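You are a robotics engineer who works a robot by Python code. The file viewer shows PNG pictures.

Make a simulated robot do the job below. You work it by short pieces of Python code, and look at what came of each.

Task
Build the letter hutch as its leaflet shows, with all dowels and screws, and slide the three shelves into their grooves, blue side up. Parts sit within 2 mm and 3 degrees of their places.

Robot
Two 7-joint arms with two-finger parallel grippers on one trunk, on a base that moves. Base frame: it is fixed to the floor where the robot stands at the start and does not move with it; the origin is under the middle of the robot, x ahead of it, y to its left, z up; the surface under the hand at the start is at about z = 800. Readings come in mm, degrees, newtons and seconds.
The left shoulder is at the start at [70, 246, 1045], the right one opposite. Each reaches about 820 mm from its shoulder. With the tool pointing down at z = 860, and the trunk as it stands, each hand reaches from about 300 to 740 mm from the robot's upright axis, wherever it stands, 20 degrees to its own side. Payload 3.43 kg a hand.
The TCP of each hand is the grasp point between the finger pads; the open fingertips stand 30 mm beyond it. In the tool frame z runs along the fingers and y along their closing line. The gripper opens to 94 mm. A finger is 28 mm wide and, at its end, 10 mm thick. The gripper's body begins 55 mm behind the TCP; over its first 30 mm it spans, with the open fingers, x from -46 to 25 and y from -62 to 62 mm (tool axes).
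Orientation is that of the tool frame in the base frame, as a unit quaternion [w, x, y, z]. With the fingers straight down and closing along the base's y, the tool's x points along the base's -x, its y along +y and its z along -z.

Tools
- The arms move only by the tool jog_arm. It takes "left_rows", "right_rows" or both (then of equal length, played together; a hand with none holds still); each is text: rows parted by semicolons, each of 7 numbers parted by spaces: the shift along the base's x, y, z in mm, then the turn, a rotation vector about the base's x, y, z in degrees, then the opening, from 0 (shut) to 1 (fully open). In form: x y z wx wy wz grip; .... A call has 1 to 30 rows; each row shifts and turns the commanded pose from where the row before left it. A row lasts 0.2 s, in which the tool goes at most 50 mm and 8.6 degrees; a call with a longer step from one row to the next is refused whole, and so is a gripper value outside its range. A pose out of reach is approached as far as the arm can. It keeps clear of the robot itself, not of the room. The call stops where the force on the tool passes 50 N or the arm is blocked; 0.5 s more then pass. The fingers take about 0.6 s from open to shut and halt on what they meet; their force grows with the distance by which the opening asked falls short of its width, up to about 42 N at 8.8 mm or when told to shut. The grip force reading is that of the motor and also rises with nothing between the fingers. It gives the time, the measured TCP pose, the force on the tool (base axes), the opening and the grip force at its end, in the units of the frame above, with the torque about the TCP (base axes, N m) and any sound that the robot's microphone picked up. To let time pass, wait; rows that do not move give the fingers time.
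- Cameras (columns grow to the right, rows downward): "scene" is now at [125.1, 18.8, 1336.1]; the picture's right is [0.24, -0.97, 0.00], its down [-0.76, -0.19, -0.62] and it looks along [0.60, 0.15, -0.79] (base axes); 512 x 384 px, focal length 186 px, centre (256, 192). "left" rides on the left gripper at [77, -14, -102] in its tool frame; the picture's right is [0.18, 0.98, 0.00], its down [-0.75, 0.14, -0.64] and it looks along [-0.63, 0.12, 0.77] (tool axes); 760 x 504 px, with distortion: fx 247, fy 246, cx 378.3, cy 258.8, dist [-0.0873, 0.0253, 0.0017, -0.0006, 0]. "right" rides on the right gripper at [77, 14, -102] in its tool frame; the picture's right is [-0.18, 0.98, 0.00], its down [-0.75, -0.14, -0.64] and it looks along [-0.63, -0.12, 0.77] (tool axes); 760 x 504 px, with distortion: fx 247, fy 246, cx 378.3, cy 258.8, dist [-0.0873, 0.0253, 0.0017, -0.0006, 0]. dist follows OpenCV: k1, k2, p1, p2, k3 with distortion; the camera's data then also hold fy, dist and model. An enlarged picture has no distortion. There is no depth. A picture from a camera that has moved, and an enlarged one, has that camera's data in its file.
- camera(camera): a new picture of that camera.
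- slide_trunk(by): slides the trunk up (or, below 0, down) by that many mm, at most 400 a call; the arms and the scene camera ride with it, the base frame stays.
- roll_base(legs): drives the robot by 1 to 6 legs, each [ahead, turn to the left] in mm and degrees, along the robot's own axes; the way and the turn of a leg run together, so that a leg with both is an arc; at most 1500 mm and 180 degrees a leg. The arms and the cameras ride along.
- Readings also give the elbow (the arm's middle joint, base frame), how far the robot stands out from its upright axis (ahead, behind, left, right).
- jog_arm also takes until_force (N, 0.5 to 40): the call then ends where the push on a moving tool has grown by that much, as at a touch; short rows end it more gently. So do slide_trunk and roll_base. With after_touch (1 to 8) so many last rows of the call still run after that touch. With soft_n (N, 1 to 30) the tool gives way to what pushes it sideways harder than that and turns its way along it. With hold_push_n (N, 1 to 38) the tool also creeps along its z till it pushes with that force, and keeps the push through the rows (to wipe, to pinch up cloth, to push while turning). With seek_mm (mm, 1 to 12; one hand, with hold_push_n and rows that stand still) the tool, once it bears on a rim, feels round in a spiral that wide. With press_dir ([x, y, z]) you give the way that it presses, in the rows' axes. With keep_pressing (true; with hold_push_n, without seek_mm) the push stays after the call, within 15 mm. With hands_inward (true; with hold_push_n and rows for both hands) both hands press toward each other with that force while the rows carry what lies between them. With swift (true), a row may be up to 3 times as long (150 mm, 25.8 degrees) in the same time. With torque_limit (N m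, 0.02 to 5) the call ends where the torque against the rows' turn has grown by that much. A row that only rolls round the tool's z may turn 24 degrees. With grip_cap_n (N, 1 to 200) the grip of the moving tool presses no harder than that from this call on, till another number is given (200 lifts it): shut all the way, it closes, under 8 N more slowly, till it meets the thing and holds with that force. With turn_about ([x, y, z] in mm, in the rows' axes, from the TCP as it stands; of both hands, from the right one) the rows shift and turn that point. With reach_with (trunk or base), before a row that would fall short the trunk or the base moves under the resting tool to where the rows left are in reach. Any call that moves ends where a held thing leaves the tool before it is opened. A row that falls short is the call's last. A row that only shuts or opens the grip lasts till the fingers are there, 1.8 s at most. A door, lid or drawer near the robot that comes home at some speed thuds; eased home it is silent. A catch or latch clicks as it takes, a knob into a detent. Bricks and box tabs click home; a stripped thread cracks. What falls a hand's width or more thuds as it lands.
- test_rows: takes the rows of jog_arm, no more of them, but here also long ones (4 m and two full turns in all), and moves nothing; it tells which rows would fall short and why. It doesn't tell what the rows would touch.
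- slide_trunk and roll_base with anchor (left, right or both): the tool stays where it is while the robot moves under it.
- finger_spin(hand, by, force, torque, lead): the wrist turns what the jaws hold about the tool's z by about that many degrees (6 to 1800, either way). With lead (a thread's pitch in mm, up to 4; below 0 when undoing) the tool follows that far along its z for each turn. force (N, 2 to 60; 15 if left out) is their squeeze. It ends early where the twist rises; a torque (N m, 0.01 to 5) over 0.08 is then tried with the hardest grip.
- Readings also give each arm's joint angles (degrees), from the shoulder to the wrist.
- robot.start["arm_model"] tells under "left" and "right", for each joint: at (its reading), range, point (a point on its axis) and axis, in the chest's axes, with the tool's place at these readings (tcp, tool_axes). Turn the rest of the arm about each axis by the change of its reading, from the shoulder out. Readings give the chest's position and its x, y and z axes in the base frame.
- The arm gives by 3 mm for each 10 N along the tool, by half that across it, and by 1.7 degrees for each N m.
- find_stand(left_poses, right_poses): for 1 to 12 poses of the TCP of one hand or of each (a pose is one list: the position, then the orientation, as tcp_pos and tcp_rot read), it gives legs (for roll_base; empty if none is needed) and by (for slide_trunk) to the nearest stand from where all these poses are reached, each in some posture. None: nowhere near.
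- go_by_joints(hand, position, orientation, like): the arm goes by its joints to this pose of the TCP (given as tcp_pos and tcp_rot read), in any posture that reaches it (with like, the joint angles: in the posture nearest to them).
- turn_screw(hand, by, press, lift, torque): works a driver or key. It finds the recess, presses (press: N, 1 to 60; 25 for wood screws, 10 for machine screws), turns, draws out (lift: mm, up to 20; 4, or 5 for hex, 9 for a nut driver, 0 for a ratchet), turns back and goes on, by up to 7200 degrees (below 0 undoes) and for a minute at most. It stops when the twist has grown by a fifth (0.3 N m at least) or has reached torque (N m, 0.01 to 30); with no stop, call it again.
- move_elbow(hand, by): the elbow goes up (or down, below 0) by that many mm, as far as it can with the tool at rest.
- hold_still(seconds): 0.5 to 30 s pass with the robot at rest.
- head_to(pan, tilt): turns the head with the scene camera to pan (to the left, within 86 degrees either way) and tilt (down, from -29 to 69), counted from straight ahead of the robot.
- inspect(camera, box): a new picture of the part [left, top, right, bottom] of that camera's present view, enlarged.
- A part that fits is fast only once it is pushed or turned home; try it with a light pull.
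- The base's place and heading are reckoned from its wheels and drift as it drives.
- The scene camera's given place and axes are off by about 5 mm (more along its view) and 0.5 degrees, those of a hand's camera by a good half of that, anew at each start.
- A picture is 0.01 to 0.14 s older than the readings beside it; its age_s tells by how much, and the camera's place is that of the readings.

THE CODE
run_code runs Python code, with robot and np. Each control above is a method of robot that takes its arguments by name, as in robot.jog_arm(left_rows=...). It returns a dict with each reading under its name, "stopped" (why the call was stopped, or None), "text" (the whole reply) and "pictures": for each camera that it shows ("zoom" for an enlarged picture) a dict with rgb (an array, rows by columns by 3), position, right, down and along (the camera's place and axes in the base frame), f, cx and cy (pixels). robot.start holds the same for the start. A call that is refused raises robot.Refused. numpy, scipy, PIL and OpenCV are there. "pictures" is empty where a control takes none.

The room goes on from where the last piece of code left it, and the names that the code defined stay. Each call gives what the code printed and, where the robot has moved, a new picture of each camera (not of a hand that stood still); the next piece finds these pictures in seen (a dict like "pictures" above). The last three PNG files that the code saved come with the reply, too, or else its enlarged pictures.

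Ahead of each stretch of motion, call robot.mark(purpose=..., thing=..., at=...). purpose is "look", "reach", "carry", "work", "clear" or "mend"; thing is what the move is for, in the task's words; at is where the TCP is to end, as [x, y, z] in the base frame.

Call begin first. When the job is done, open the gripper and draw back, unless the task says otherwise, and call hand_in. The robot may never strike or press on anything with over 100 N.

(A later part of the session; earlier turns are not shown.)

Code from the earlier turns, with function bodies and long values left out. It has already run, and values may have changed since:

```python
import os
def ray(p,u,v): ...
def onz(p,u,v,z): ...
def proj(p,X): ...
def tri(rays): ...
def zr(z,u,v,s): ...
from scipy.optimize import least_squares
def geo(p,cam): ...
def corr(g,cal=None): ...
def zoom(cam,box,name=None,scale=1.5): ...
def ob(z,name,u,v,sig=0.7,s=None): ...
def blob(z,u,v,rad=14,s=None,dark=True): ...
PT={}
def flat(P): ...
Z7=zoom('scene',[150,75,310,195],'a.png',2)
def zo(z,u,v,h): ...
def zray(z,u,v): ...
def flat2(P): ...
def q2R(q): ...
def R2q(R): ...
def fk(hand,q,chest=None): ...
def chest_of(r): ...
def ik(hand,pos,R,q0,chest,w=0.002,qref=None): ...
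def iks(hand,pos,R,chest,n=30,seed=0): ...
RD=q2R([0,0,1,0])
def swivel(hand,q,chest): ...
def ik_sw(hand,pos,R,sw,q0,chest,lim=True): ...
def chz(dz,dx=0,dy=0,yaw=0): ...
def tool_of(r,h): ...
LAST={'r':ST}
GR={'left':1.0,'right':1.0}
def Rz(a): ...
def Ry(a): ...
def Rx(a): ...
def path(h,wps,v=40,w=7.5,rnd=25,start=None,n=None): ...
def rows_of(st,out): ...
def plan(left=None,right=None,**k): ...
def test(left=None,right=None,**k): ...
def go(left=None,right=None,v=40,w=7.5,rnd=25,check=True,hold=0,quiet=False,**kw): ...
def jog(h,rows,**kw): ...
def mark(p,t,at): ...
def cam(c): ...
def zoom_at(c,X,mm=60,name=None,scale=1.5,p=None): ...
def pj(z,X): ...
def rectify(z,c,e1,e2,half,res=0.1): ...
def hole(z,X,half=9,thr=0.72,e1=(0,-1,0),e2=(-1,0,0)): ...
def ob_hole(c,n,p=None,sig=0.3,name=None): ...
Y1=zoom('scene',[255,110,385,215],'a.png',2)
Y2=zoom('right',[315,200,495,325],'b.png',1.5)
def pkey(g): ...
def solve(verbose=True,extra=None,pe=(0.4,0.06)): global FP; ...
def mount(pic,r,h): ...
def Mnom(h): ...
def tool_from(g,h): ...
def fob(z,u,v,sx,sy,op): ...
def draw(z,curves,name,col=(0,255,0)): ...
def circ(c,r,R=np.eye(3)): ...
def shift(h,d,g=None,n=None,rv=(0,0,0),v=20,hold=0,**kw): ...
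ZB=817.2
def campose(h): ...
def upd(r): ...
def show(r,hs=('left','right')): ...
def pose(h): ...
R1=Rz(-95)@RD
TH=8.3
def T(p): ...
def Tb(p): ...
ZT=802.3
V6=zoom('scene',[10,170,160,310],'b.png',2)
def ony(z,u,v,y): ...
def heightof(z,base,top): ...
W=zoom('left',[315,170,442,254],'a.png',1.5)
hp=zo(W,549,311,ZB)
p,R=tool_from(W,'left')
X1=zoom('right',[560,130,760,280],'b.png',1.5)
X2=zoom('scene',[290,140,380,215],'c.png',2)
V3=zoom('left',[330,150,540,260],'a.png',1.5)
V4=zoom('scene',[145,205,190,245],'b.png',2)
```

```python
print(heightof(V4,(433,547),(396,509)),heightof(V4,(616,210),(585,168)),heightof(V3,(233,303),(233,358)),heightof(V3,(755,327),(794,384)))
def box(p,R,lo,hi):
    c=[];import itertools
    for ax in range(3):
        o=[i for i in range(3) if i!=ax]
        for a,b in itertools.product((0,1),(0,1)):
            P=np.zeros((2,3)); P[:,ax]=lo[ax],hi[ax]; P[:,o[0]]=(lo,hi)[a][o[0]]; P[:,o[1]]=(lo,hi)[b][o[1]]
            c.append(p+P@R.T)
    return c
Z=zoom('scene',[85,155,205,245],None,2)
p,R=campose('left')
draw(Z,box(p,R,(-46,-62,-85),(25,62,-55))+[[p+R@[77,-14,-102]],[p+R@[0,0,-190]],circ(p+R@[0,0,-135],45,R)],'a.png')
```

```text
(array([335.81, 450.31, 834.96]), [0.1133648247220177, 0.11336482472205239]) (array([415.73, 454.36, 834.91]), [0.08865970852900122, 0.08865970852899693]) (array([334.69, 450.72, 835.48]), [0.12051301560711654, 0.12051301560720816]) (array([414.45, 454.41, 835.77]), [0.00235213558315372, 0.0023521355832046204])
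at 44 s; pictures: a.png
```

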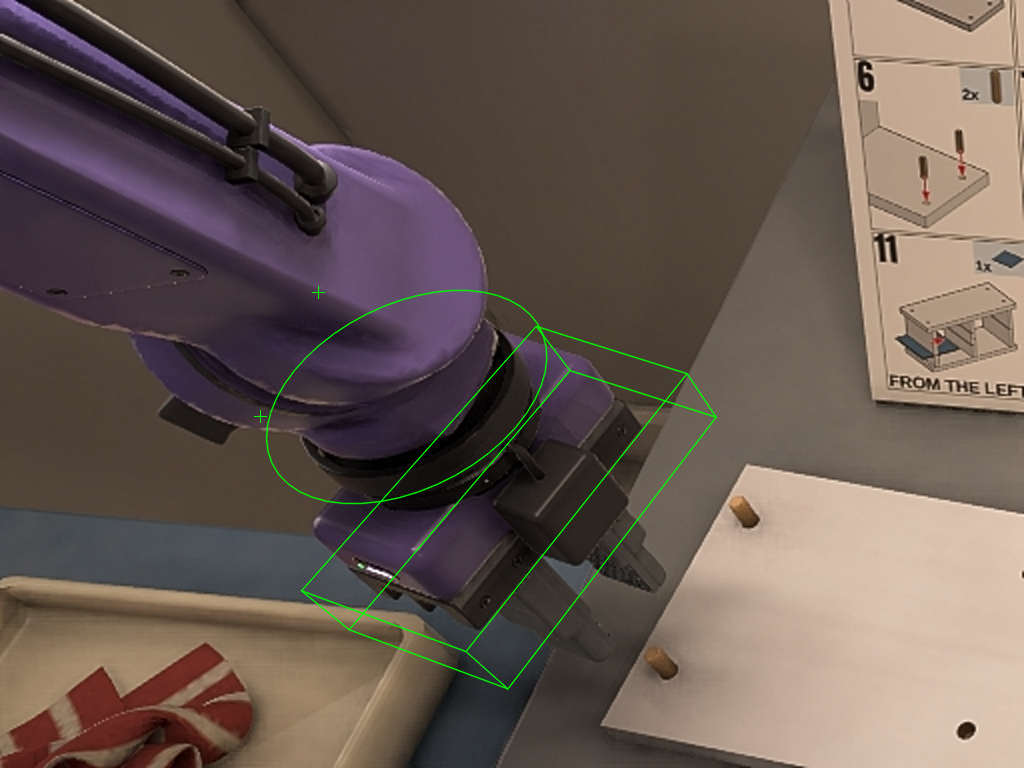

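```python
def t3(*a):
    X,e=tri([zray(*x) for x in a]); return T(X).round(1),np.round(e,1)
print('red',t3((X1,884,574),(Y1,257,86),(Z7,894,65)))
print('yellow',t3((X1,1122,360),(Y1,118,126),(Z7,751,115)))
print('holder',t3((X1,332,401),(X2,72,153)),t3((X1,379,486),(X2,71,61)),t3((X1,227,336),(X2,55,256)))
print('holder hole',T(zo(X1,489,367,880)))
print('top',[T(zo(X2,*uv,ZB)).round(1) for uv in[(111,116),(778,170),(836,370),(107,303),(160,157),(161,265),(736,205)]])
print('shelves',t3((X2,433,519),(Y2,443,338)),t3((X2,389,249),(Y2,546,584)),t3((X2,337,724),(Y2,437,135)),t3((X2,633,534),(Y2,262,387)),t3((X2,568,261),(Y2,387,620)),t3((X2,837,550),(Y2,90,433)),t3((X2,748,272),(Y2,235,654)),t3((X2,683,752),(Y2,140,223)))
print('rack',[T(zo(X2,*uv,ZT+5)).round(1) for uv in[(240,499),(257,682),(744,719)]])
print('cream',t3((X2,815,147),(Y1,0,0))if 0 else '',T(zo(X2,815,147,805)),T(zo(X2,1024,700,805)))
Q1=zoom('left',[640,180,760,320],'a.png',1.5)
Q2=zoom('scene',[350,90,512,300],'b.png',2)
```

```text
red (array([ 868.9,  -45.9, 1030.6]), array([0.6, 0.7, 0.2]))
yellow (array([ 865.9,   35.9, 1000.5]), array([1. , 0.9, 0.2]))
holder (array([833.1, -97.7, 876.8]), array([0.6, 0.6])) (array([900.5, -98. , 877.5]), array([0.9, 0.9])) (array([830.4, -98.6, 811.4]), array([1., 1.]))
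holder hole [861.61 -47.98 880.  ]
top [array([ 935.4, -128.5,  817.2]), array([ 924.7, -470. ,  817.2]), array([ 783.4, -463.6,  817.2]), array([ 795.2, -122.7,  817.2]), array([ 904.9, -153. ,  817.2]), array([ 824.3, -150. ,  817.2]), array([ 895.6, -442.5,  817.2])]
shelves (array([ 568.5, -212.7,  945. ]), array([0., 0.])) (array([ 708.2, -213.2,  944.8]), array([0.1, 0.1])) (array([ 565.5, -212. ,  811.5]), array([0.2, 0.2])) (array([ 571.3, -284.3,  941.7]), array([0.2, 0.2])) (array([ 705.2, -282.4,  947.6]), array([0.2, 0.2])) (array([ 578.2, -360.5,  933.1]), array([0.3, 0.3])) (array([ 709.8, -354.7,  943.5]), array([0.1, 0.1])) (array([ 569.1, -354.2,  805.7]), array([0.1, 0.1]))
rack [array([ 685.6, -181.5,  807.3]), array([ 585.8, -181.8,  807.3]), array([ 587. , -381.9,  807.3])]
cream  [ 959.87 -502.39  805.  ] [ 609.7  -501.87  805.  ]
at 44 s; pictures: a.png, b.png
```

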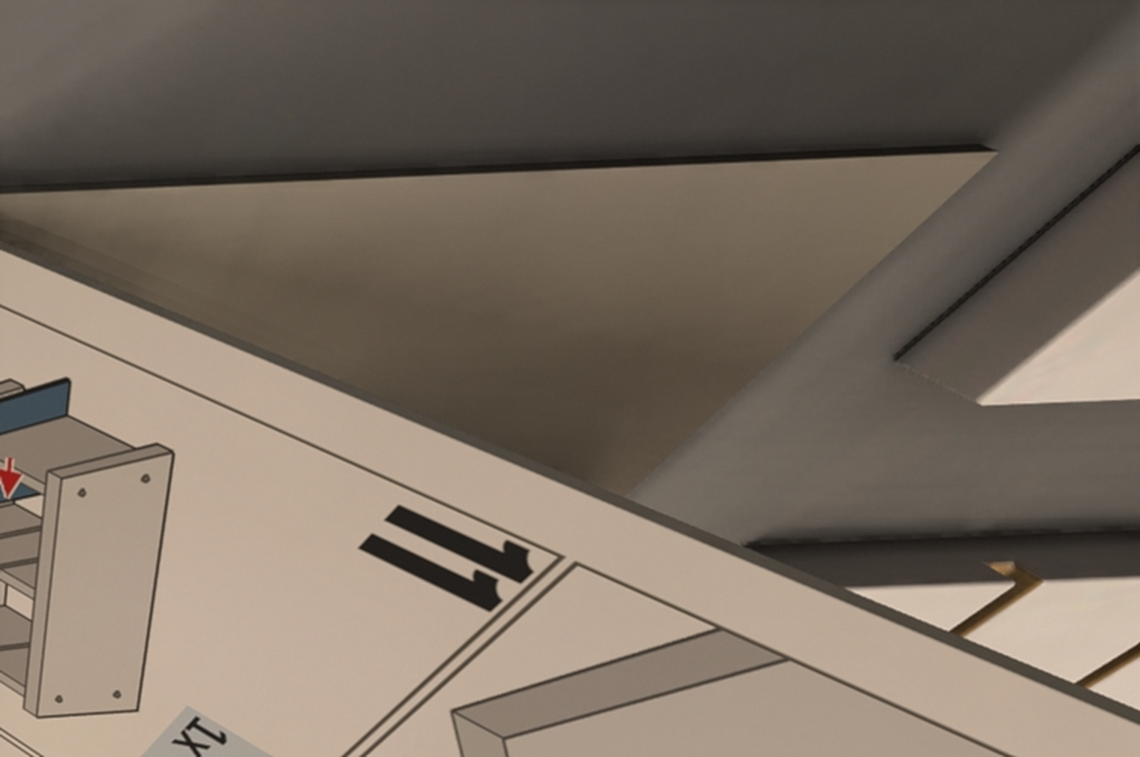

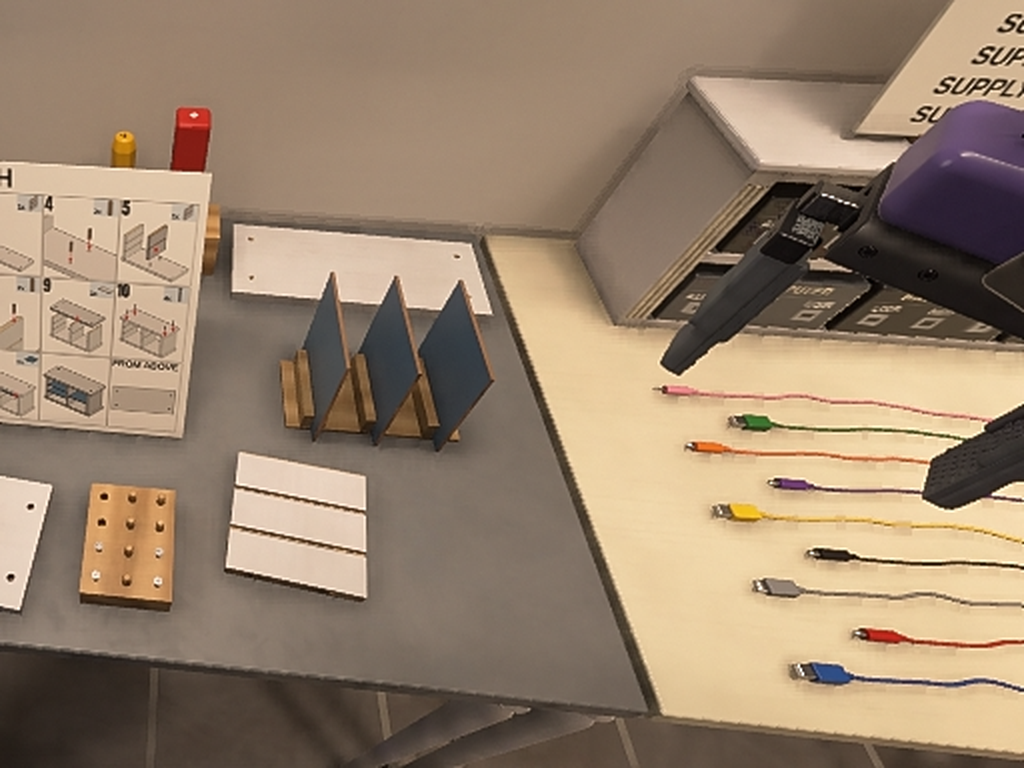

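```python
OFF=np.zeros(3)
def T(p): return Rz(-TH)@(np.array(p,float)-OFF)
def Tb(p): return Rz(TH)@np.array(p,float)+OFF
def RB(R): return Rz(TH)@R
def RTt(R): return Rz(-TH)@R
print('wall corner',T(zo(V6,862,213,0)))
def bx(lo,hi,R=np.eye(3),c=None):
    lo=np.array(lo,float);hi=np.array(hi,float); return ((lo+hi)/2 if c is None else np.array(c,float),(hi-lo)/2,R)
OB={'leaflet':bx((-2,-210,-150),(2,210,150),Ry(30),(634,149.5,937)),'foot':bx((558,-60,802),(753,360,807)),'prop':bx((690,40,802),(755,260,1000)),
'table':bx((308,-492,778),(960,468,802)),'wall':bx((985,-1500,0),(1100,1500,2500)),'blue':bx((-600,480,700),(468,1100,768)),'tray':bx((60,505,760),(420,780,800)),
'holder':bx((832,-99,802),(901,90,878)),'red':bx((852,-72,877),(886,-20,1032)),'yellow':bx((849,19,877),(883,53,1002)),'rack':bx((565,-365,802),(712,-205,948)),
'block':bx((353,-53,802),(476,39,847)),'cream':bx((300,-1400,770),(962,-500,806)),'base':bx((332,90,802),(515,420,836)),'hifi':bx((740,-1100,800),(960,-660,1050))}
def sdist(P,b):
    c,h,R=b; q=np.abs((P-c)@R)-h
    return np.linalg.norm(np.maximum(q,0),axis=1)+np.minimum(q.max(1),0)
def grid(lo,hi,n): 
    g=np.stack(np.meshgrid(*[np.linspace(lo[i],hi[i],n[i]) for i in range(3)]),-1).reshape(-1,3); return g
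def hand_pts(h,op=94):
    s=-1 if h=='left' else 1
    return {'body':(np.r_[grid((-25,-62,-115),(25,62,-55),(3,7,3)),grid((-46,-22,-100),(-25,22,-58),(2,3,3))],0),
    'cam':(grid((55,s*14-24,-135),(100,s*14+24,-88),(3,3,3)),0),
    'fing':(np.r_[grid((-14,op/2,-55),(14,op/2+14,8),(2,2,5)),grid((-14,-op/2-14,-55),(14,-op/2,8),(2,2,5))],0),
    'wrist':(np.array([[0,0,-135.],[0,0,-160],[0,0,-190]]),52)}
def clear(h,q,chest,op=94,skip=(),OBS_=None):
    p,R,j=fk(h,q,chest); parts={k:(p+v@R.T,r) for k,(v,r) in hand_pts(h,op).items()}
    parts['fore']=(np.linspace(j[3],j[5],12),52); parts['upper']=(np.linspace(j[1],j[3],10),60)
    out=[]
    for k,(P,r) in parts.items():
        for n,b in (OBS_ or OB).items():
            if n in skip or (k,n) in skip: continue
            out.append((round(float(sdist(P,b).min()-r)),k,n))
    return sorted(out)[:3]
def stand(U,V,phi,z): return (np.array([U,V,z],float),Rz(phi))
def ori(zdir,xdir):
    z=np.array(zdir,float); z/=np.linalg.norm(z); x=np.array(xdir,float); x=x-z*(x@z); x/=np.linalg.norm(x); return np.stack([x,np.cross(z,x),z],1)
def simq(h,q,poses,chest):
    out=[]
    for p,R in poses:
        q,e=ik(h,p,R,q,chest,w=0.02); out.append((q,e))
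    return out
def simpath(h,q,start,wps,chest,op=94,skip=(),every=3,v=40,w=7.5,rnd=25):
    st,o=path(h,wps,start=start,v=v,w=w,rnd=rnd)
    res=simq(h,np.array(q,float),[(p,R) for p,R,g in o],chest); worst=[]
    for i,((q,e),(p,R,g)) in enumerate(zip(res,o)):
        c=clear(h,q,chest,op if op is not None else g*94,skip); worst.append((c[0],i))
        if i%every==0 or i==len(o)-1 or e>1.5: print(i,p.round(0),q.round(0).astype(int),'e%.1f'%e,'sw%.0f'%swivel(h,q,chest),c)
    print('worst',min(worst))
    return q,(p,R,g)
qL=np.array(LAST['r']['left_joint angles'])
S1=stand(280,130,0,1258)
p0,R0,_=fk('left',qL,S1); print(p0)
RA=ori((0.1,-0.25,-1),(0,1,0))
def tipw(tip,R): return np.array(tip,float)-R@[0,0,30]
q,st=simpath('left',qL,(p0,R0,0.25),[(tipw((760,480,900),RA),RA,1),(tipw((847,357,840),RA),RA),(tipw((847,357,817),RA),RA),(tipw((847,419,817),RA),RA),(tipw((605,419,817),RA),RA)],S1,rnd=5)
```

```text
wall corner [ 970.43 1044.11    0.  ]
[615.57 582.47 966.84]
0 [625. 576. 964.] [ 150   29  -28  122  -15  -23 -108] e0.0 sw8 [(173, 'body', 'leaflet'), (178, 'fing', 'table'), (183, 'wrist', 'leaflet')]
3 [715. 516. 940.] [ 138   34  -11  109   -8  -28 -103] e0.0 sw17 [(122, 'body', 'leaflet'), (127, 'wrist', 'leaflet'), (133, 'fing', 'table')]
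6 [790. 440. 906.] [121  28   5  95  -1 -29 -98] e0.0 sw20 [(83, 'wrist', 'leaflet'), (87, 'fing', 'table'), (89, 'body', 'leaflet')]
9 [844. 364. 855.] [106  16  13  77   3 -30 -91] e0.0 sw19 [(36, 'fing', 'table'), (46, 'fore', 'leaflet'), (47, 'fing', 'foot')]
12 [801. 426. 846.] [ 109   26   10   86   -1  -25 -100] e0.0 sw20 [(27, 'fing', 'table'), (58, 'fing', 'foot'), (73, 'fore', 'leaflet')]
15 [686. 426. 846.] [ 118   32    2  111   -8   -6 -107] e0.0 sw19 [(27, 'fing', 'table'), (46, 'body', 'leaflet'), (48, 'wrist', 'leaflet')]
18 [602. 426. 846.] [ 122   36   -6  126  -15    7 -114] e0.0 sw18 [(27, 'fing', 'base'), (27, 'fing', 'table'), (36, 'body', 'leaflet')]
worst ((27, 'fing', 'base'), 18)
at 44 s; pictures: none, as the robot has not moved
```

```python
def drive_sim(start,legs):
    x,y,a=start; tr=[(x,y,a)]
    for L,t in legs:
        for i in range(20):
            x+=L/20*np.cos(np.radians(a+t/40)); y+=L/20*np.sin(np.radians(a+t/40)); a+=t/20; tr.append((x,y,a))
    return np.array(tr)
def scurve(start,end,la=70,sgn=1):
    def legs(v): return [[sgn*la,v[0]],[v[1],0],[sgn*la,end[2]-start[2]-v[0]]]
    s=least_squares(lambda v:drive_sim(start,legs(v))[-1,:2]-end[:2],[0,sgn*100]); return [[round(float(a),1),round(float(b),1)] for a,b in legs(s.x)]
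def robotT():
    x,y,a=LAST['r']['robot x, y, heading']; p=T([x,y,0]); return np.array([p[0],p[1],a-TH])
legs=scurve(robotT(),np.array([280,130,0.])); print(legs)
mark('reach','right side panel',Tb([616,582,966]))
r=upd(robot.slide_trunk(by=60)); show(r)
r=upd(robot.roll_base(legs=legs)); show(r); print(r['robot x, y, heading'],robotT(),r['chest position'])
```

```text
[[70.0, 41.3], [175.5, 0.0], [70.0, -33.0]]
t 45.6 stopped: None
  left [336.4 453.6 962.9] z [-0.004, 0.002, -1.0] y [0.996, -0.089, -0.004] F [-0.1, -0.1, -0.4]  T [-0.01, 0.0, -0.04] open 23.5 gf 0.1 q [151, 28, -30, 123, -16, -22, -109] elb [213, 396, 1461]
  right [ 379.4 -260.8 1306.2] z [-0.001, -0.002, -1.0] y [0.5, 0.866, -0.002] F [0.5, 0.8, -0.5]  T [0.0, 0.01, 0.01] open 94.3 gf 0.0 q [155, 61, 60, 114, 79, 132, -149] elb [154, -488, 1394]
   {'stops so far': '1, the hardest at 86 N'}
t 51.3 stopped: None
  left [518.  677.9 962.3] z [-0.006, -0.0, -1.0] y [0.997, 0.073, -0.006] F [-1.3, 0.6, -0.1]  T [0.02, 0.01, 0.01] open 23.5 gf 0.0 q [151, 28, -30, 123, -16, -22, -109] elb [407, 599, 1459]
  right [ 676.   -17.2 1306.4] z [0.004, -0.003, -1.0] y [0.352, 0.936, -0.001] F [-0.3, -0.2, 0.4]  T [-0.02, -0.04, -0.03] open 94.3 gf 0.2 q [155, 61, 60, 114, 79, 132, -149] elb [487, -277, 1397]
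   {'stops so far': '1, the hardest at 86 N'}
[260.9, 177.0, 9.2] [283.72 137.48   0.9 ] [259.9, 176.8, 1255.0]
at 51 s; pictures: scene, right, left
```

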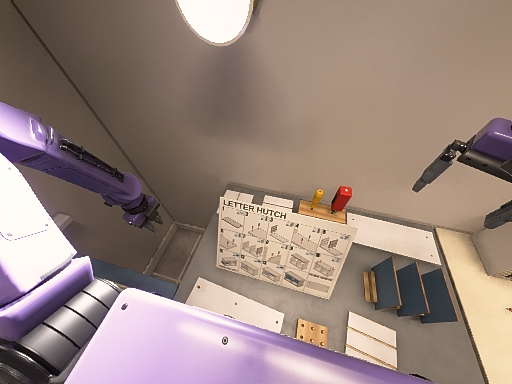

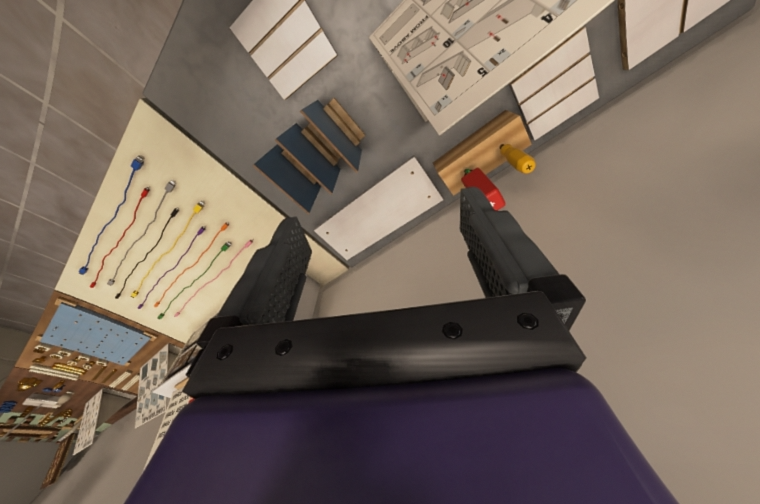

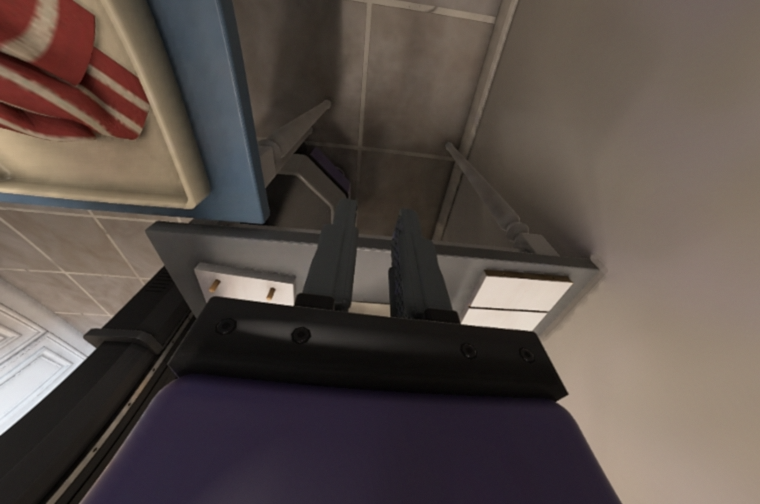

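```python
LM={n:Rz(-8.3)@PT[n] for n in PT}
K1=zoom('right',[490,0,760,190],'a.png',1.5)
K2=zoom('left',[450,240,610,345],'b.png',1.5)
K3=zoom('scene',[280,290,410,385],None,2)
draw(K3,[[Tb(LM[n])] for n in('dv_BL','dv_BR','dv_FL','kBL','kBR','d3M','d3R','lfBR','d2M')],'c.png')
```

```text
Traceback (most recent call last):
  File "code46", line 5, in <module>
    K3=zoom('scene',[280,290,410,385],None,2)
  File "code7", line 17, in zoom
    z=_zoom(cam,box,name,scale); z['cam']=cam; z['s']=scale; return z
  File "code2", line 4, in zoom
    r = robot.inspect(camera=cam, box=[int(round(b)) for b in box])
Refused: 385 is not a number from 0 to 384
at 51 s; pictures: a.png, b.png
```

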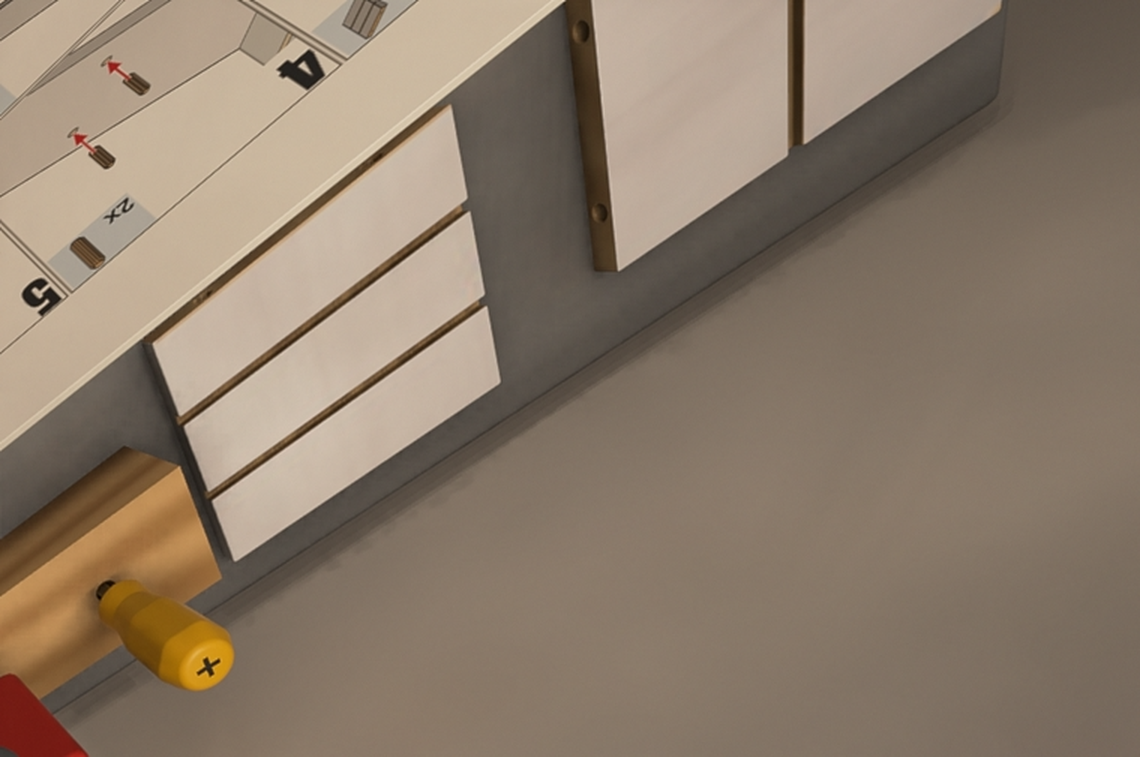

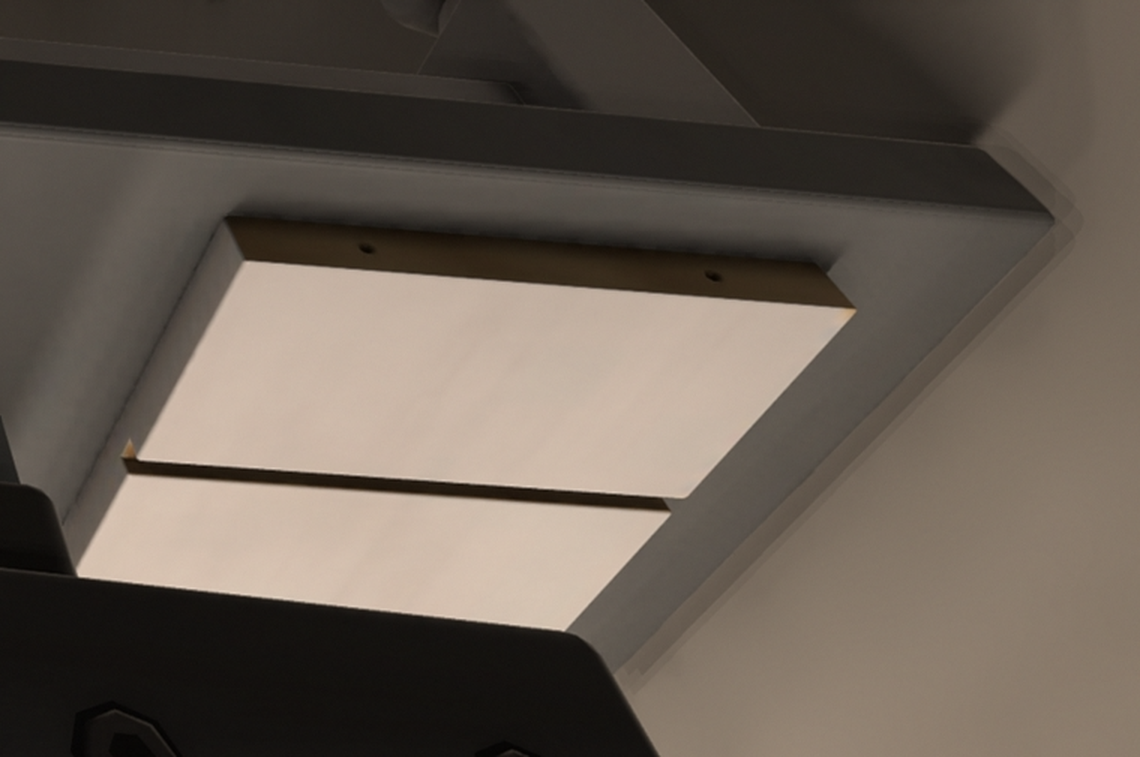

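```python
K4=zoom('right',[500,20,627,104],'a.png',1.5)
K3=zoom('scene',[280,286,410,384],None,2)
draw(K3,[[Tb(LM[n])] for n in('dv_BL','dv_BR','dv_FL','kBL','kBR','d3M','d3R','lfBR','d2M')],'c.png')
K5=zoom('right',[300,140,480,280],None,1.5)
TOPH=[(904.9,-153,ZB),(824.3,-150,ZB),(895.6,-442.5,ZB)]
draw(K5,[[Tb(x)] for x in TOPH],'b.png')
```

```text
at 51 s; pictures: a.png, c.png, b.png
```

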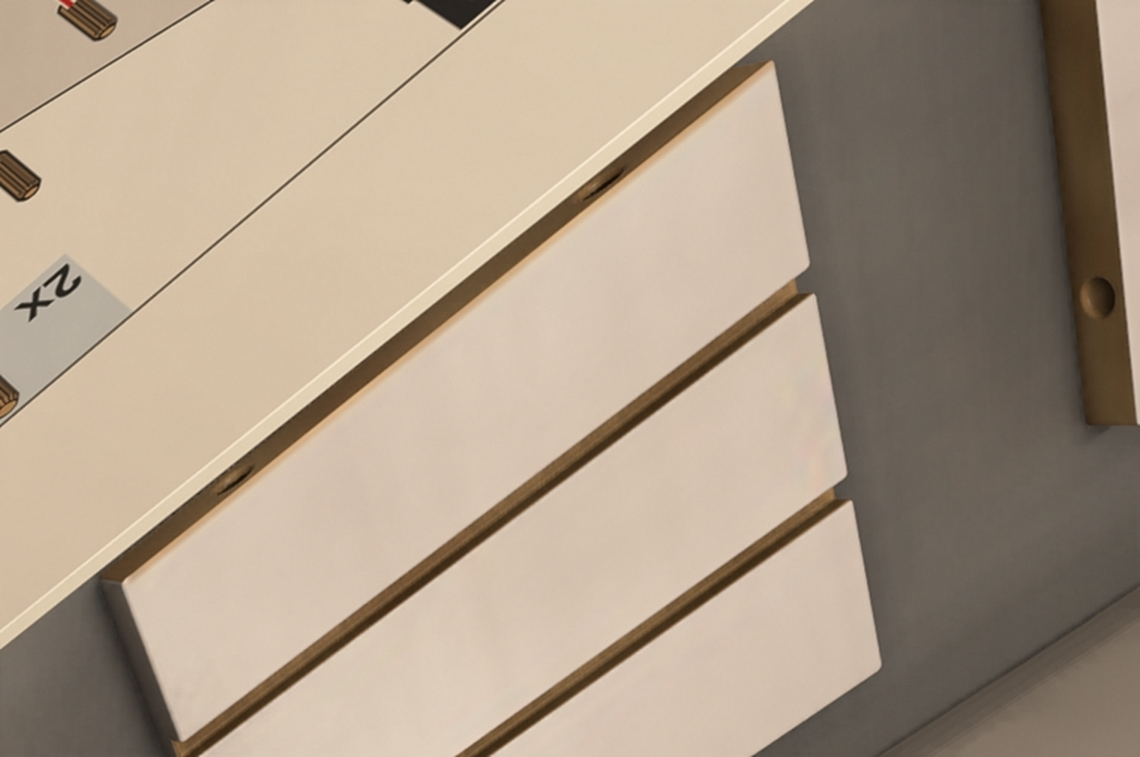

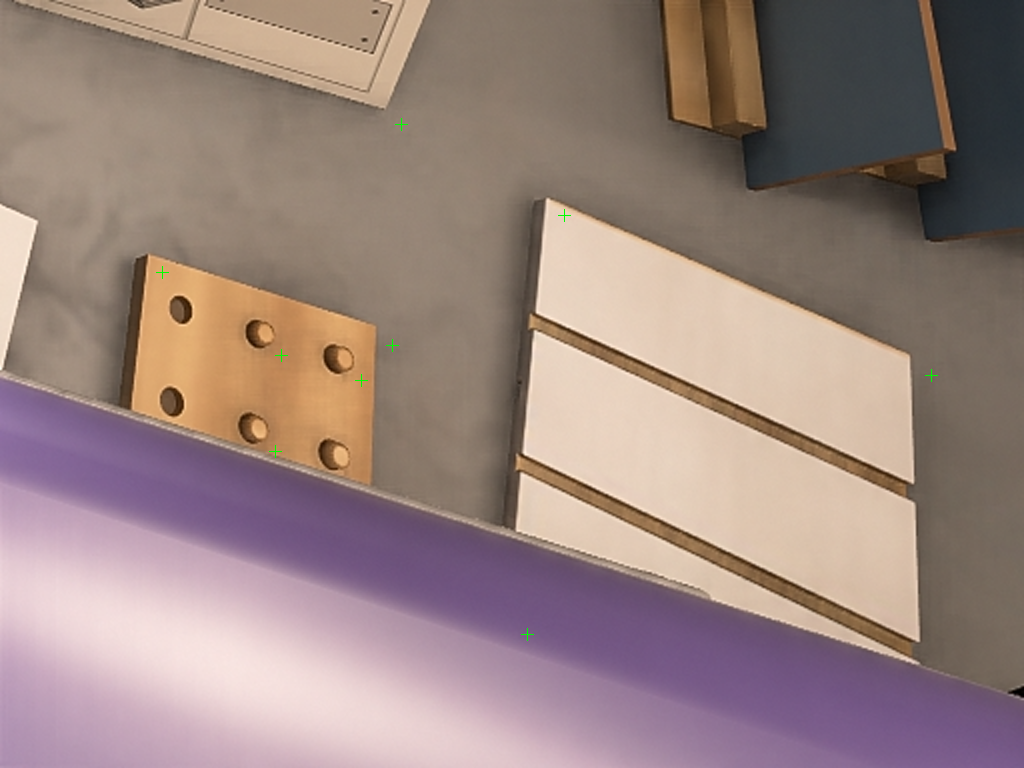

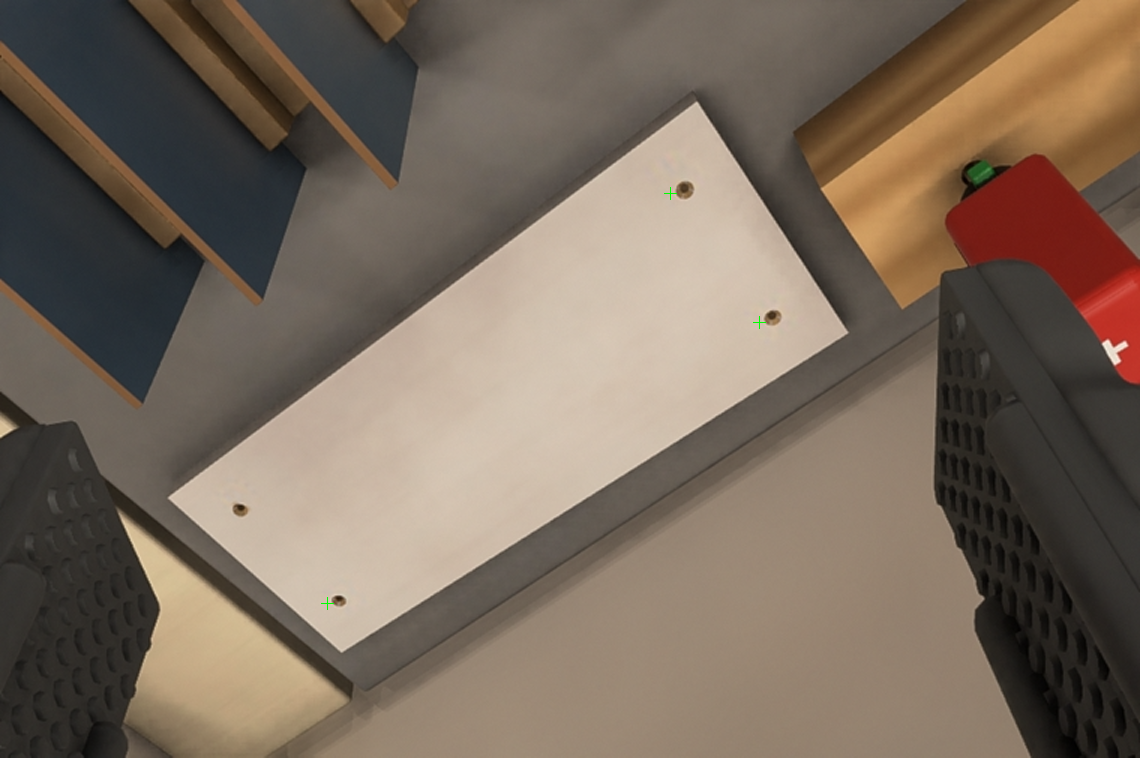

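```python
def locate(items):
    """items: (zoom,u,v,point in table frame)"""
    global TH,OFF
    Bp=np.array([zo(z,u,v,P[2]) for z,u,v,P in items])[:,:2]; Tp=np.array([P for *_,P in items])[:,:2]
    a,b=Tp-Tp.mean(0),Bp-Bp.mean(0)
    TH=float(np.degrees(np.arctan2((a[:,0]*b[:,1]-a[:,1]*b[:,0]).sum(),(a*b).sum())))
    OFF=np.r_[Bp.mean(0)-Rz(TH)[:2,:2]@Tp.mean(0),0]
    print('TH',TH,'OFF',OFF,'res',(Bp-Tp@Rz(TH)[:2,:2].T-OFF[:2]).round(1).tolist())
locate([(K3,547,198,LM['dv_BL']),(K3,909,354,LM['dv_BR']),(K3,148,255,LM['kBL']),(K3,376,325,LM['kBR']),(K3,385,108,LM['lfBR']),(K3,264,334,LM['d3M']),(K5,684,190,TOPH[0+1]),(K5,773,317,TOPH[0]),(K5,339,600,TOPH[2])])
print(robotT())
print('B',[T(zo(K1,*uv,ZB)).round(1) for uv in[(152,345),(451,104),(501,382),(234,561)]],[T(zo(K4,*uv,ZB)).round(1) for uv in[(773,60),(810,265),(816,294),(847,475),(853,500),(882,665)]])
print('A',[T(zo(K2,*uv,ZB)).round(1) for uv in[(244,260),(856,311),(688,498),(135,459),(128,474)]],T(zo(K1,618,270,ZB)))
print('table',T(zo(K2,1053,215,ZT)),T(zo(K2,10,127,ZT)),T(zo(K2,640,650,ZT)),T(zo(K1,998,100,ZT)),T(zo(K5,366,688,ZT)))
print('holder',T(zo(K1,180,466,877)),T(zo(K1,221,577,877)))
print('top',[T(zo(K5,*uv,ZB)).round(1) for uv in[(697,101),(848,333),(342,652),(168,497),(684,190),(773,317),(339,600),(240,510)]])
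```

```text
TH 8.170849025403363 OFF [2.95 8.74 0.  ] res [[0.7, 0.0], [1.3, 0.6], [0.2, -0.6], [0.8, -0.4], [0.5, 0.3], [0.7, 0.1], [-1.3, -0.8], [-2.0, 0.3], [-0.8, 0.6]]
[279.25 129.89   1.03]
B [array([795.5, 114.9, 817.2]), array([793.4, 254.1, 817.2]), array([932.3, 255.9, 817.2]), array([933.3, 116.6, 817.2])] [array([793.3, 254.1, 817.2]), array([835.6, 254.6, 817.2]), array([842. , 254.8, 817.2]), array([883.4, 255.1, 817.2]), array([889.7, 255.4, 817.2]), array([931.7, 255.8, 817.2])]
A [array([775.8, 452.2, 817.2]), array([914.5, 452.6, 817.2]), array([915.8, 387. , 817.2]), array([776.3, 385.8, 817.2]), array([776.6, 380.2, 817.2])] [915.53 309.07 817.2 ]
table [957.32 472.36 802.3 ] [722.55 470.44 802.3 ] [961.65 302.29 802.3 ] [962.54 464.09 802.3 ] [ 963.97 -487.42  802.3 ]
holder [834.98  89.51 877.  ] [903.34  89.37 877.  ]
top [array([ 793.7, -123.8,  817.2]), array([ 934. , -128.2,  817.2]), array([ 924.6, -468.3,  817.2]), array([ 784.2, -464.1,  817.2]), array([ 822.9, -150.7,  817.2]), array([ 903. , -152.5,  817.2]), array([ 894.8, -441.8,  817.2]), array([ 815. , -440. ,  817.2])]
at 51 s; pictures: none, as the robot has not moved
```

```python
def chestT():
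    r=LAST['r']; x,y,a=r['robot x, y, heading']; return (T([x,y,r['chest position'][2]]),Rz(a-TH))
def poseT(h):
    p,R=pose(h); return T(p),RTt(R)
def camT(h):
    p,R=campose(h); return T(p),RTt(R)
def qof(h): return np.array(LAST['r'][h+'_joint angles'])
def WB(wps): return [(None if w[0] is None else Tb(w[0]),None if len(w)<2 or w[1] is None else RB(w[1]),None if len(w)<3 else w[2]) for w in wps] if wps else None
def goT(left=None,right=None,**k): return go(left=WB(left),right=WB(right),**k)
def testT(left=None,right=None,**k): return test(left=WB(left),right=WB(right),**k)
def simT(h,wps,**k): return simpath(h,qof(h),(*poseT(h),GR[h]),wps,chestT(),**k)
def markT(p,t,at): mark(p,t,Tb(at))
OB['wall']=bx((968,-1500,0),(1100,1500,2500)); OB['lamp']=bx((780,250,1400),(970,500,1700))
RA=ori((0,-0.25,-1),(0,1,0))
def cornerw(c,R): return np.array(c,float)-R@[14,0,30]
wp=[(cornerw((790,440,880),RA),RA,1),(cornerw((846,368,845),RA),RA),(cornerw((846,368,823),RA),RA)]
q,st=simT('left',wp+[(cornerw((846,428,817),RA),RA),(cornerw((605,428,817),RA),RA)],rnd=10)
print(testT(left=wp+[(cornerw((846,428,817),RA),RA),(cornerw((605,428,817),RA),RA)]))
```

```text
0 [615. 582. 960.] [ 150   28  -28  122  -15  -23 -108] e0.0 sw8 [(178, 'fing', 'table'), (180, 'body', 'leaflet'), (190, 'wrist', 'leaflet')]
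3 [698. 512. 937.] [137  28 -10 110  -6 -30 -99] e0.0 sw13 [(114, 'body', 'leaflet'), (117, 'wrist', 'leaflet'), (132, 'fing', 'table')]
6 [784. 439. 914.] [121  24   5  92   3 -38 -93] e0.0 sw18 [(83, 'wrist', 'leaflet'), (86, 'body', 'leaflet'), (96, 'fore', 'leaflet')]
9 [846. 362. 869.] [106  13  13  72   8 -43 -86] e0.0 sw17 [(55, 'fing', 'table'), (57, 'fore', 'leaflet'), (60, 'body', 'wall')]
12 [805. 422. 849.] [107  22  10  80   4 -37 -94] e0.0 sw18 [(36, 'fing', 'table'), (60, 'fing', 'foot'), (75, 'fore', 'leaflet')]
15 [690. 422. 849.] [ 118   27    3  107   -3  -16 -102] e0.0 sw17 [(36, 'fing', 'table'), (45, 'body', 'leaflet'), (46, 'wrist', 'leaflet')]
18 [605. 422. 849.] [ 122   31   -4  123   -9   -2 -108] e0.0 sw16 [(30, 'fing', 'base'), (32, 'body', 'leaflet'), (36, 'fing', 'table')]
worst ((30, 'fing', 'base'), 18)
every row is in reach
at 51 s; pictures: scene
```

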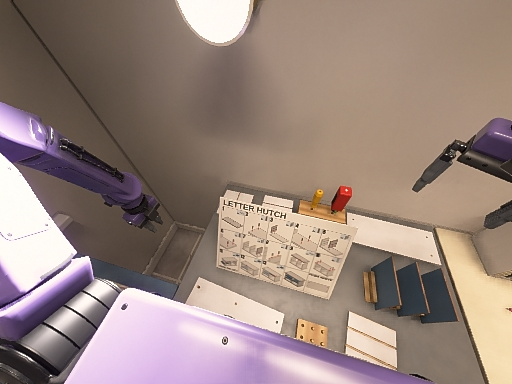

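```python
markT('reach','right side panel',cornerw((846,368,817),RA))
r=goT(left=wp,rnd=15)
print(camT('left')[0]+RA@[14,0,30])
r=shift('left',[0,0,-12],n=6,until_force=3)
print(camT('left')[0]+RA@[14,0,30])
```

```text
t 53.9 stopped: None
  left [787.4 486.9 857.3] z [0.035, -0.241, -0.97] y [0.99, 0.139, 0.001] F [0.7, 0.5, 0.3]  T [-0.01, 0.01, -0.01] open 92.6 gf 0.0 q [103, 14, 15, 70, 4, -42, -85] elb [556, 538, 1292]
   {'stops so far': '1, the hardest at 86 N'}
[846.1  366.1  824.42]
t 56.0 stopped: stopped in row 6 (left hand): the force on the tool changed by as much as was asked; the commanded pose now lies on the row's line, as far along as the tool got
  left [789.  487.3 846.7] z [0.039, -0.239, -0.97] y [0.99, 0.14, 0.006] F [0.3, 0.6, 1.0]  T [0.02, -0.04, 0.01] open 92.6 gf 0.7 q [102, 14, 15, 69, 4, -42, -85] elb [560, 535, 1284]
   {'stops so far': '1, the hardest at 86 N'}
[846.08 368.04 815.01]
at 56 s; pictures: scene, left
```

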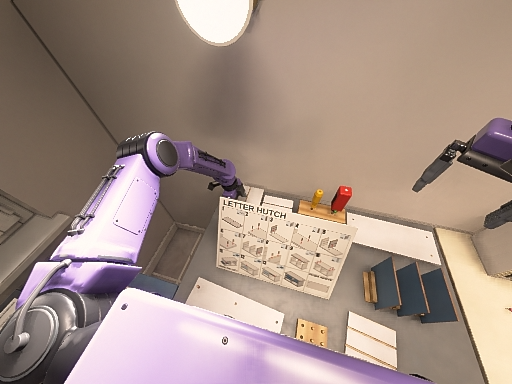

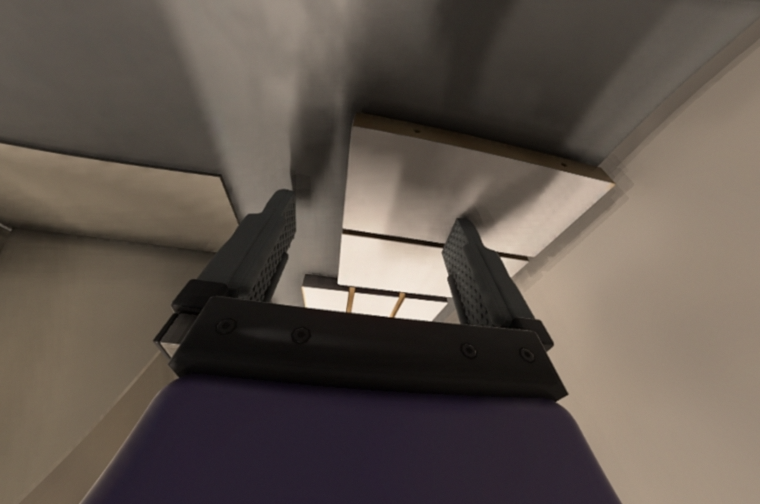

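```python
L=cam('left')
for uv in[(352,126),(615,183),(338,285),(342,230),(303,287),(220,176)]: print(uv,T(zo(L,*uv,ZB)))
p,R=camT('left'); print(p,R)
for X in ([14,-47,30],[14,47,30]): print(p+R@X,pj(L,Tb(p+R@X)))
zoom('left',[240,90,640,340],'a.png',1.5)
zoom('right',[490,0,760,190],'b.png',1.5);
```

```text
(352, 126) [826.74 411.16 817.2 ]
(615, 183) [963.5  411.74 817.2 ]
(338, 285) [827.27 271.12 817.2 ]
(342, 230) [826.64 343.3  817.2 ]
(303, 287) [796.11 259.64 817.2 ]
(220, 176) [759.38 372.92 817.2 ]
[846.08 361.73 847.51] [[ 0.    1.    0.  ]
 [ 0.97 -0.   -0.24]
 [-0.24  0.   -0.97]]
[799.25 368.21 814.8 ] [[296.5  190.57]]
[893.24 368.02 815.25] [[455.6  216.64]]
at 56 s; pictures: a.png, b.png
```

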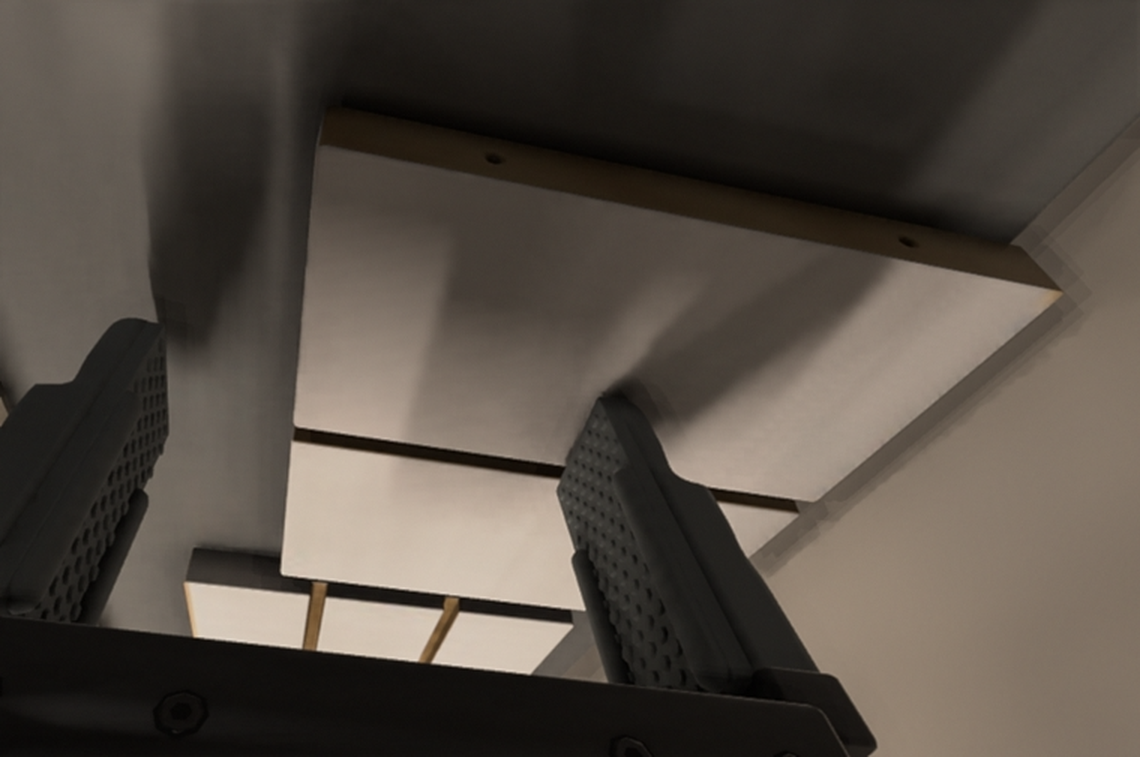

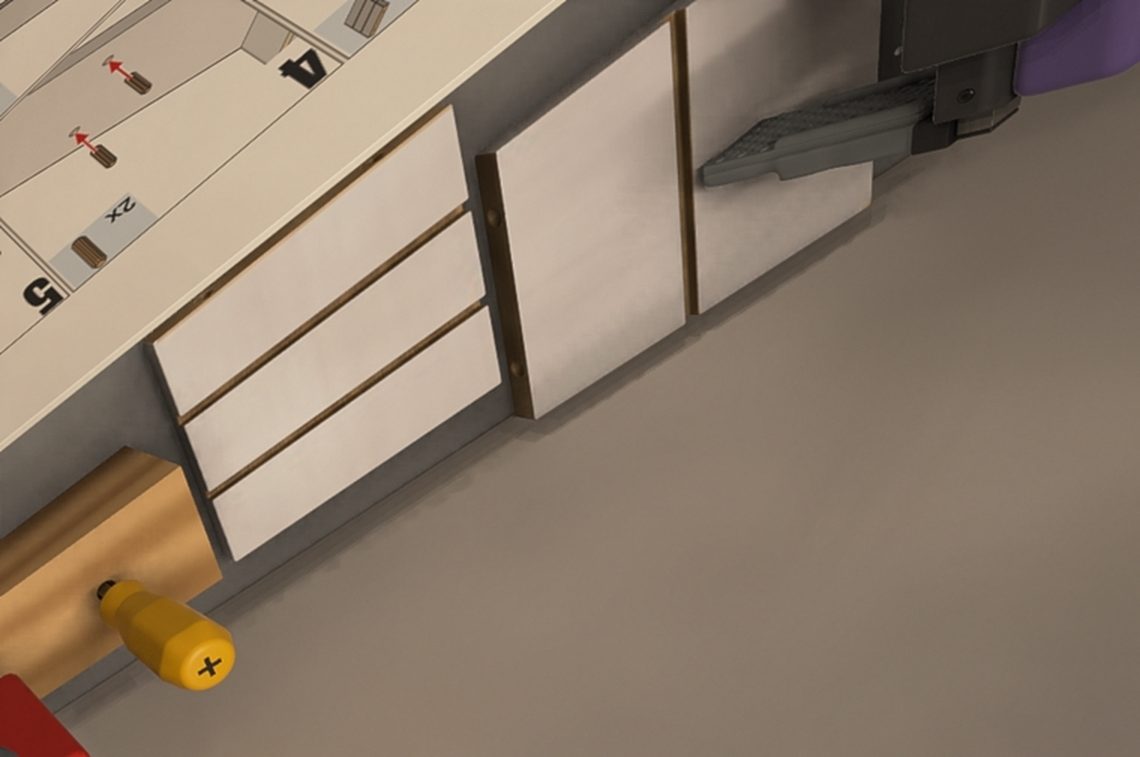

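```python
import glob
fs=sorted(glob.glob('/workdir/runs/start0/*'),key=os.path.getmtime); print([os.path.basename(f) for f in fs[-30:]])
```

```text
['now.json', 'printed.txt', 'c.png', 'a.png', 'pics', 'b.png']
at 56 s; pictures: none, as the robot has not moved
```

```python
fs=sorted(glob.glob('/workdir/runs/start0/pics/*'),key=os.path.getmtime); print([os.path.basename(f) for f in fs[-30:]])
```

```text
['146_left.json', '133_left.png', '002_zoom.png', '067_left.json', '222_left.json', '151_left.png', '098_scene.png', '161_zoom.json', '202_zoom.png', '134_left.png', '114_zoom.json', '019_zoom.png', '213_zoom.png', '144_zoom.png', '157_left.png', '005_zoom.json', '015_zoom.png', '176_right.json', '001_scene.json', '125_left.png', '119_left.json', '025_right.png', '168_right.png', '134_right.png', '000_right.json', '203_left.png', '134_left.json', '077_left.json', '120_left.json', '085_scene.json']
at 56 s; pictures: none, as the robot has not moved
```

```python
fs=sorted(os.path.basename(f) for f in glob.glob('/workdir/runs/start0/pics/*.png')); print(fs[-24:])
```

```text
['211_zoom.png', '212_zoom.png', '213_zoom.png', '214_zoom.png', '215_zoom.png', '216_left.png', '217_left.png', '218_left.png', '220_left.png', '220_right.png', '220_scene.png', '221_left.png', '222_left.png', '223_left.png', '224_left.png', '227_left.png', '229_left.png', '230_left.png', '230_right.png', '230_scene.png', '231_left.png', '232_left.png', '233_zoom.png', '234_zoom.png']
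at 56 s; pictures: none, as the robot has not moved
```

View /workdir/runs/start0/pics/227_left.png

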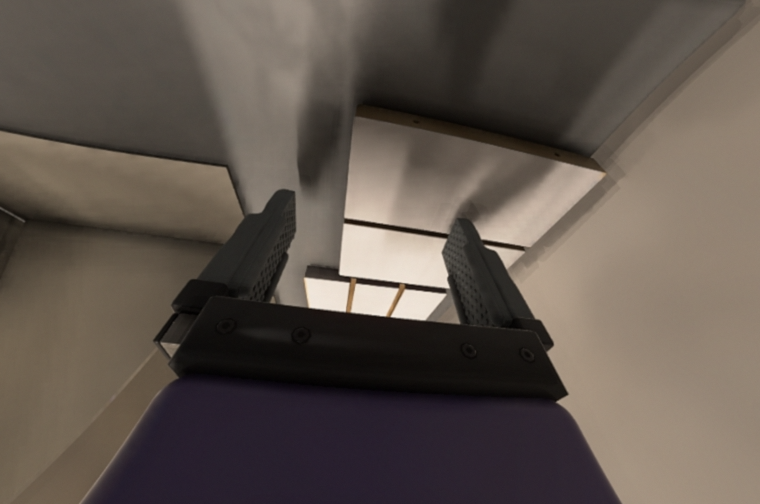

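```python
markT('mend','right side panel',cornerw((880,325,817),RA))
r=goT(left=[(cornerw((846,368,832),RA),RA,1),(cornerw((880,325,832),RA),RA,0.64),(cornerw((880,325,821),RA),RA)],v=20,rnd=6,hold=1)
L=cam('left'); print(camT('left')[0]+RA@[14,0,30], r['chest position'])
zoom('left',[200,20,640,310],'a.png',1.2);
```

```text
t 57.9 stopped: None
  left [828.2 447.8 853.6] z [0.03, -0.241, -0.97] y [0.99, 0.142, -0.005] F [-0.4, -0.7, 0.8]  T [0.0, 0.01, 0.0] open 60.3 gf 0.1 q [96, 7, 17, 56, 7, -50, -78] elb [572, 504, 1260]
   {'stops so far': '1, the hardest at 86 N'}
[880.05 323.4  820.31] [261.6, 176.2, 1255.1]
at 58 s; pictures: scene, left, a.png
```

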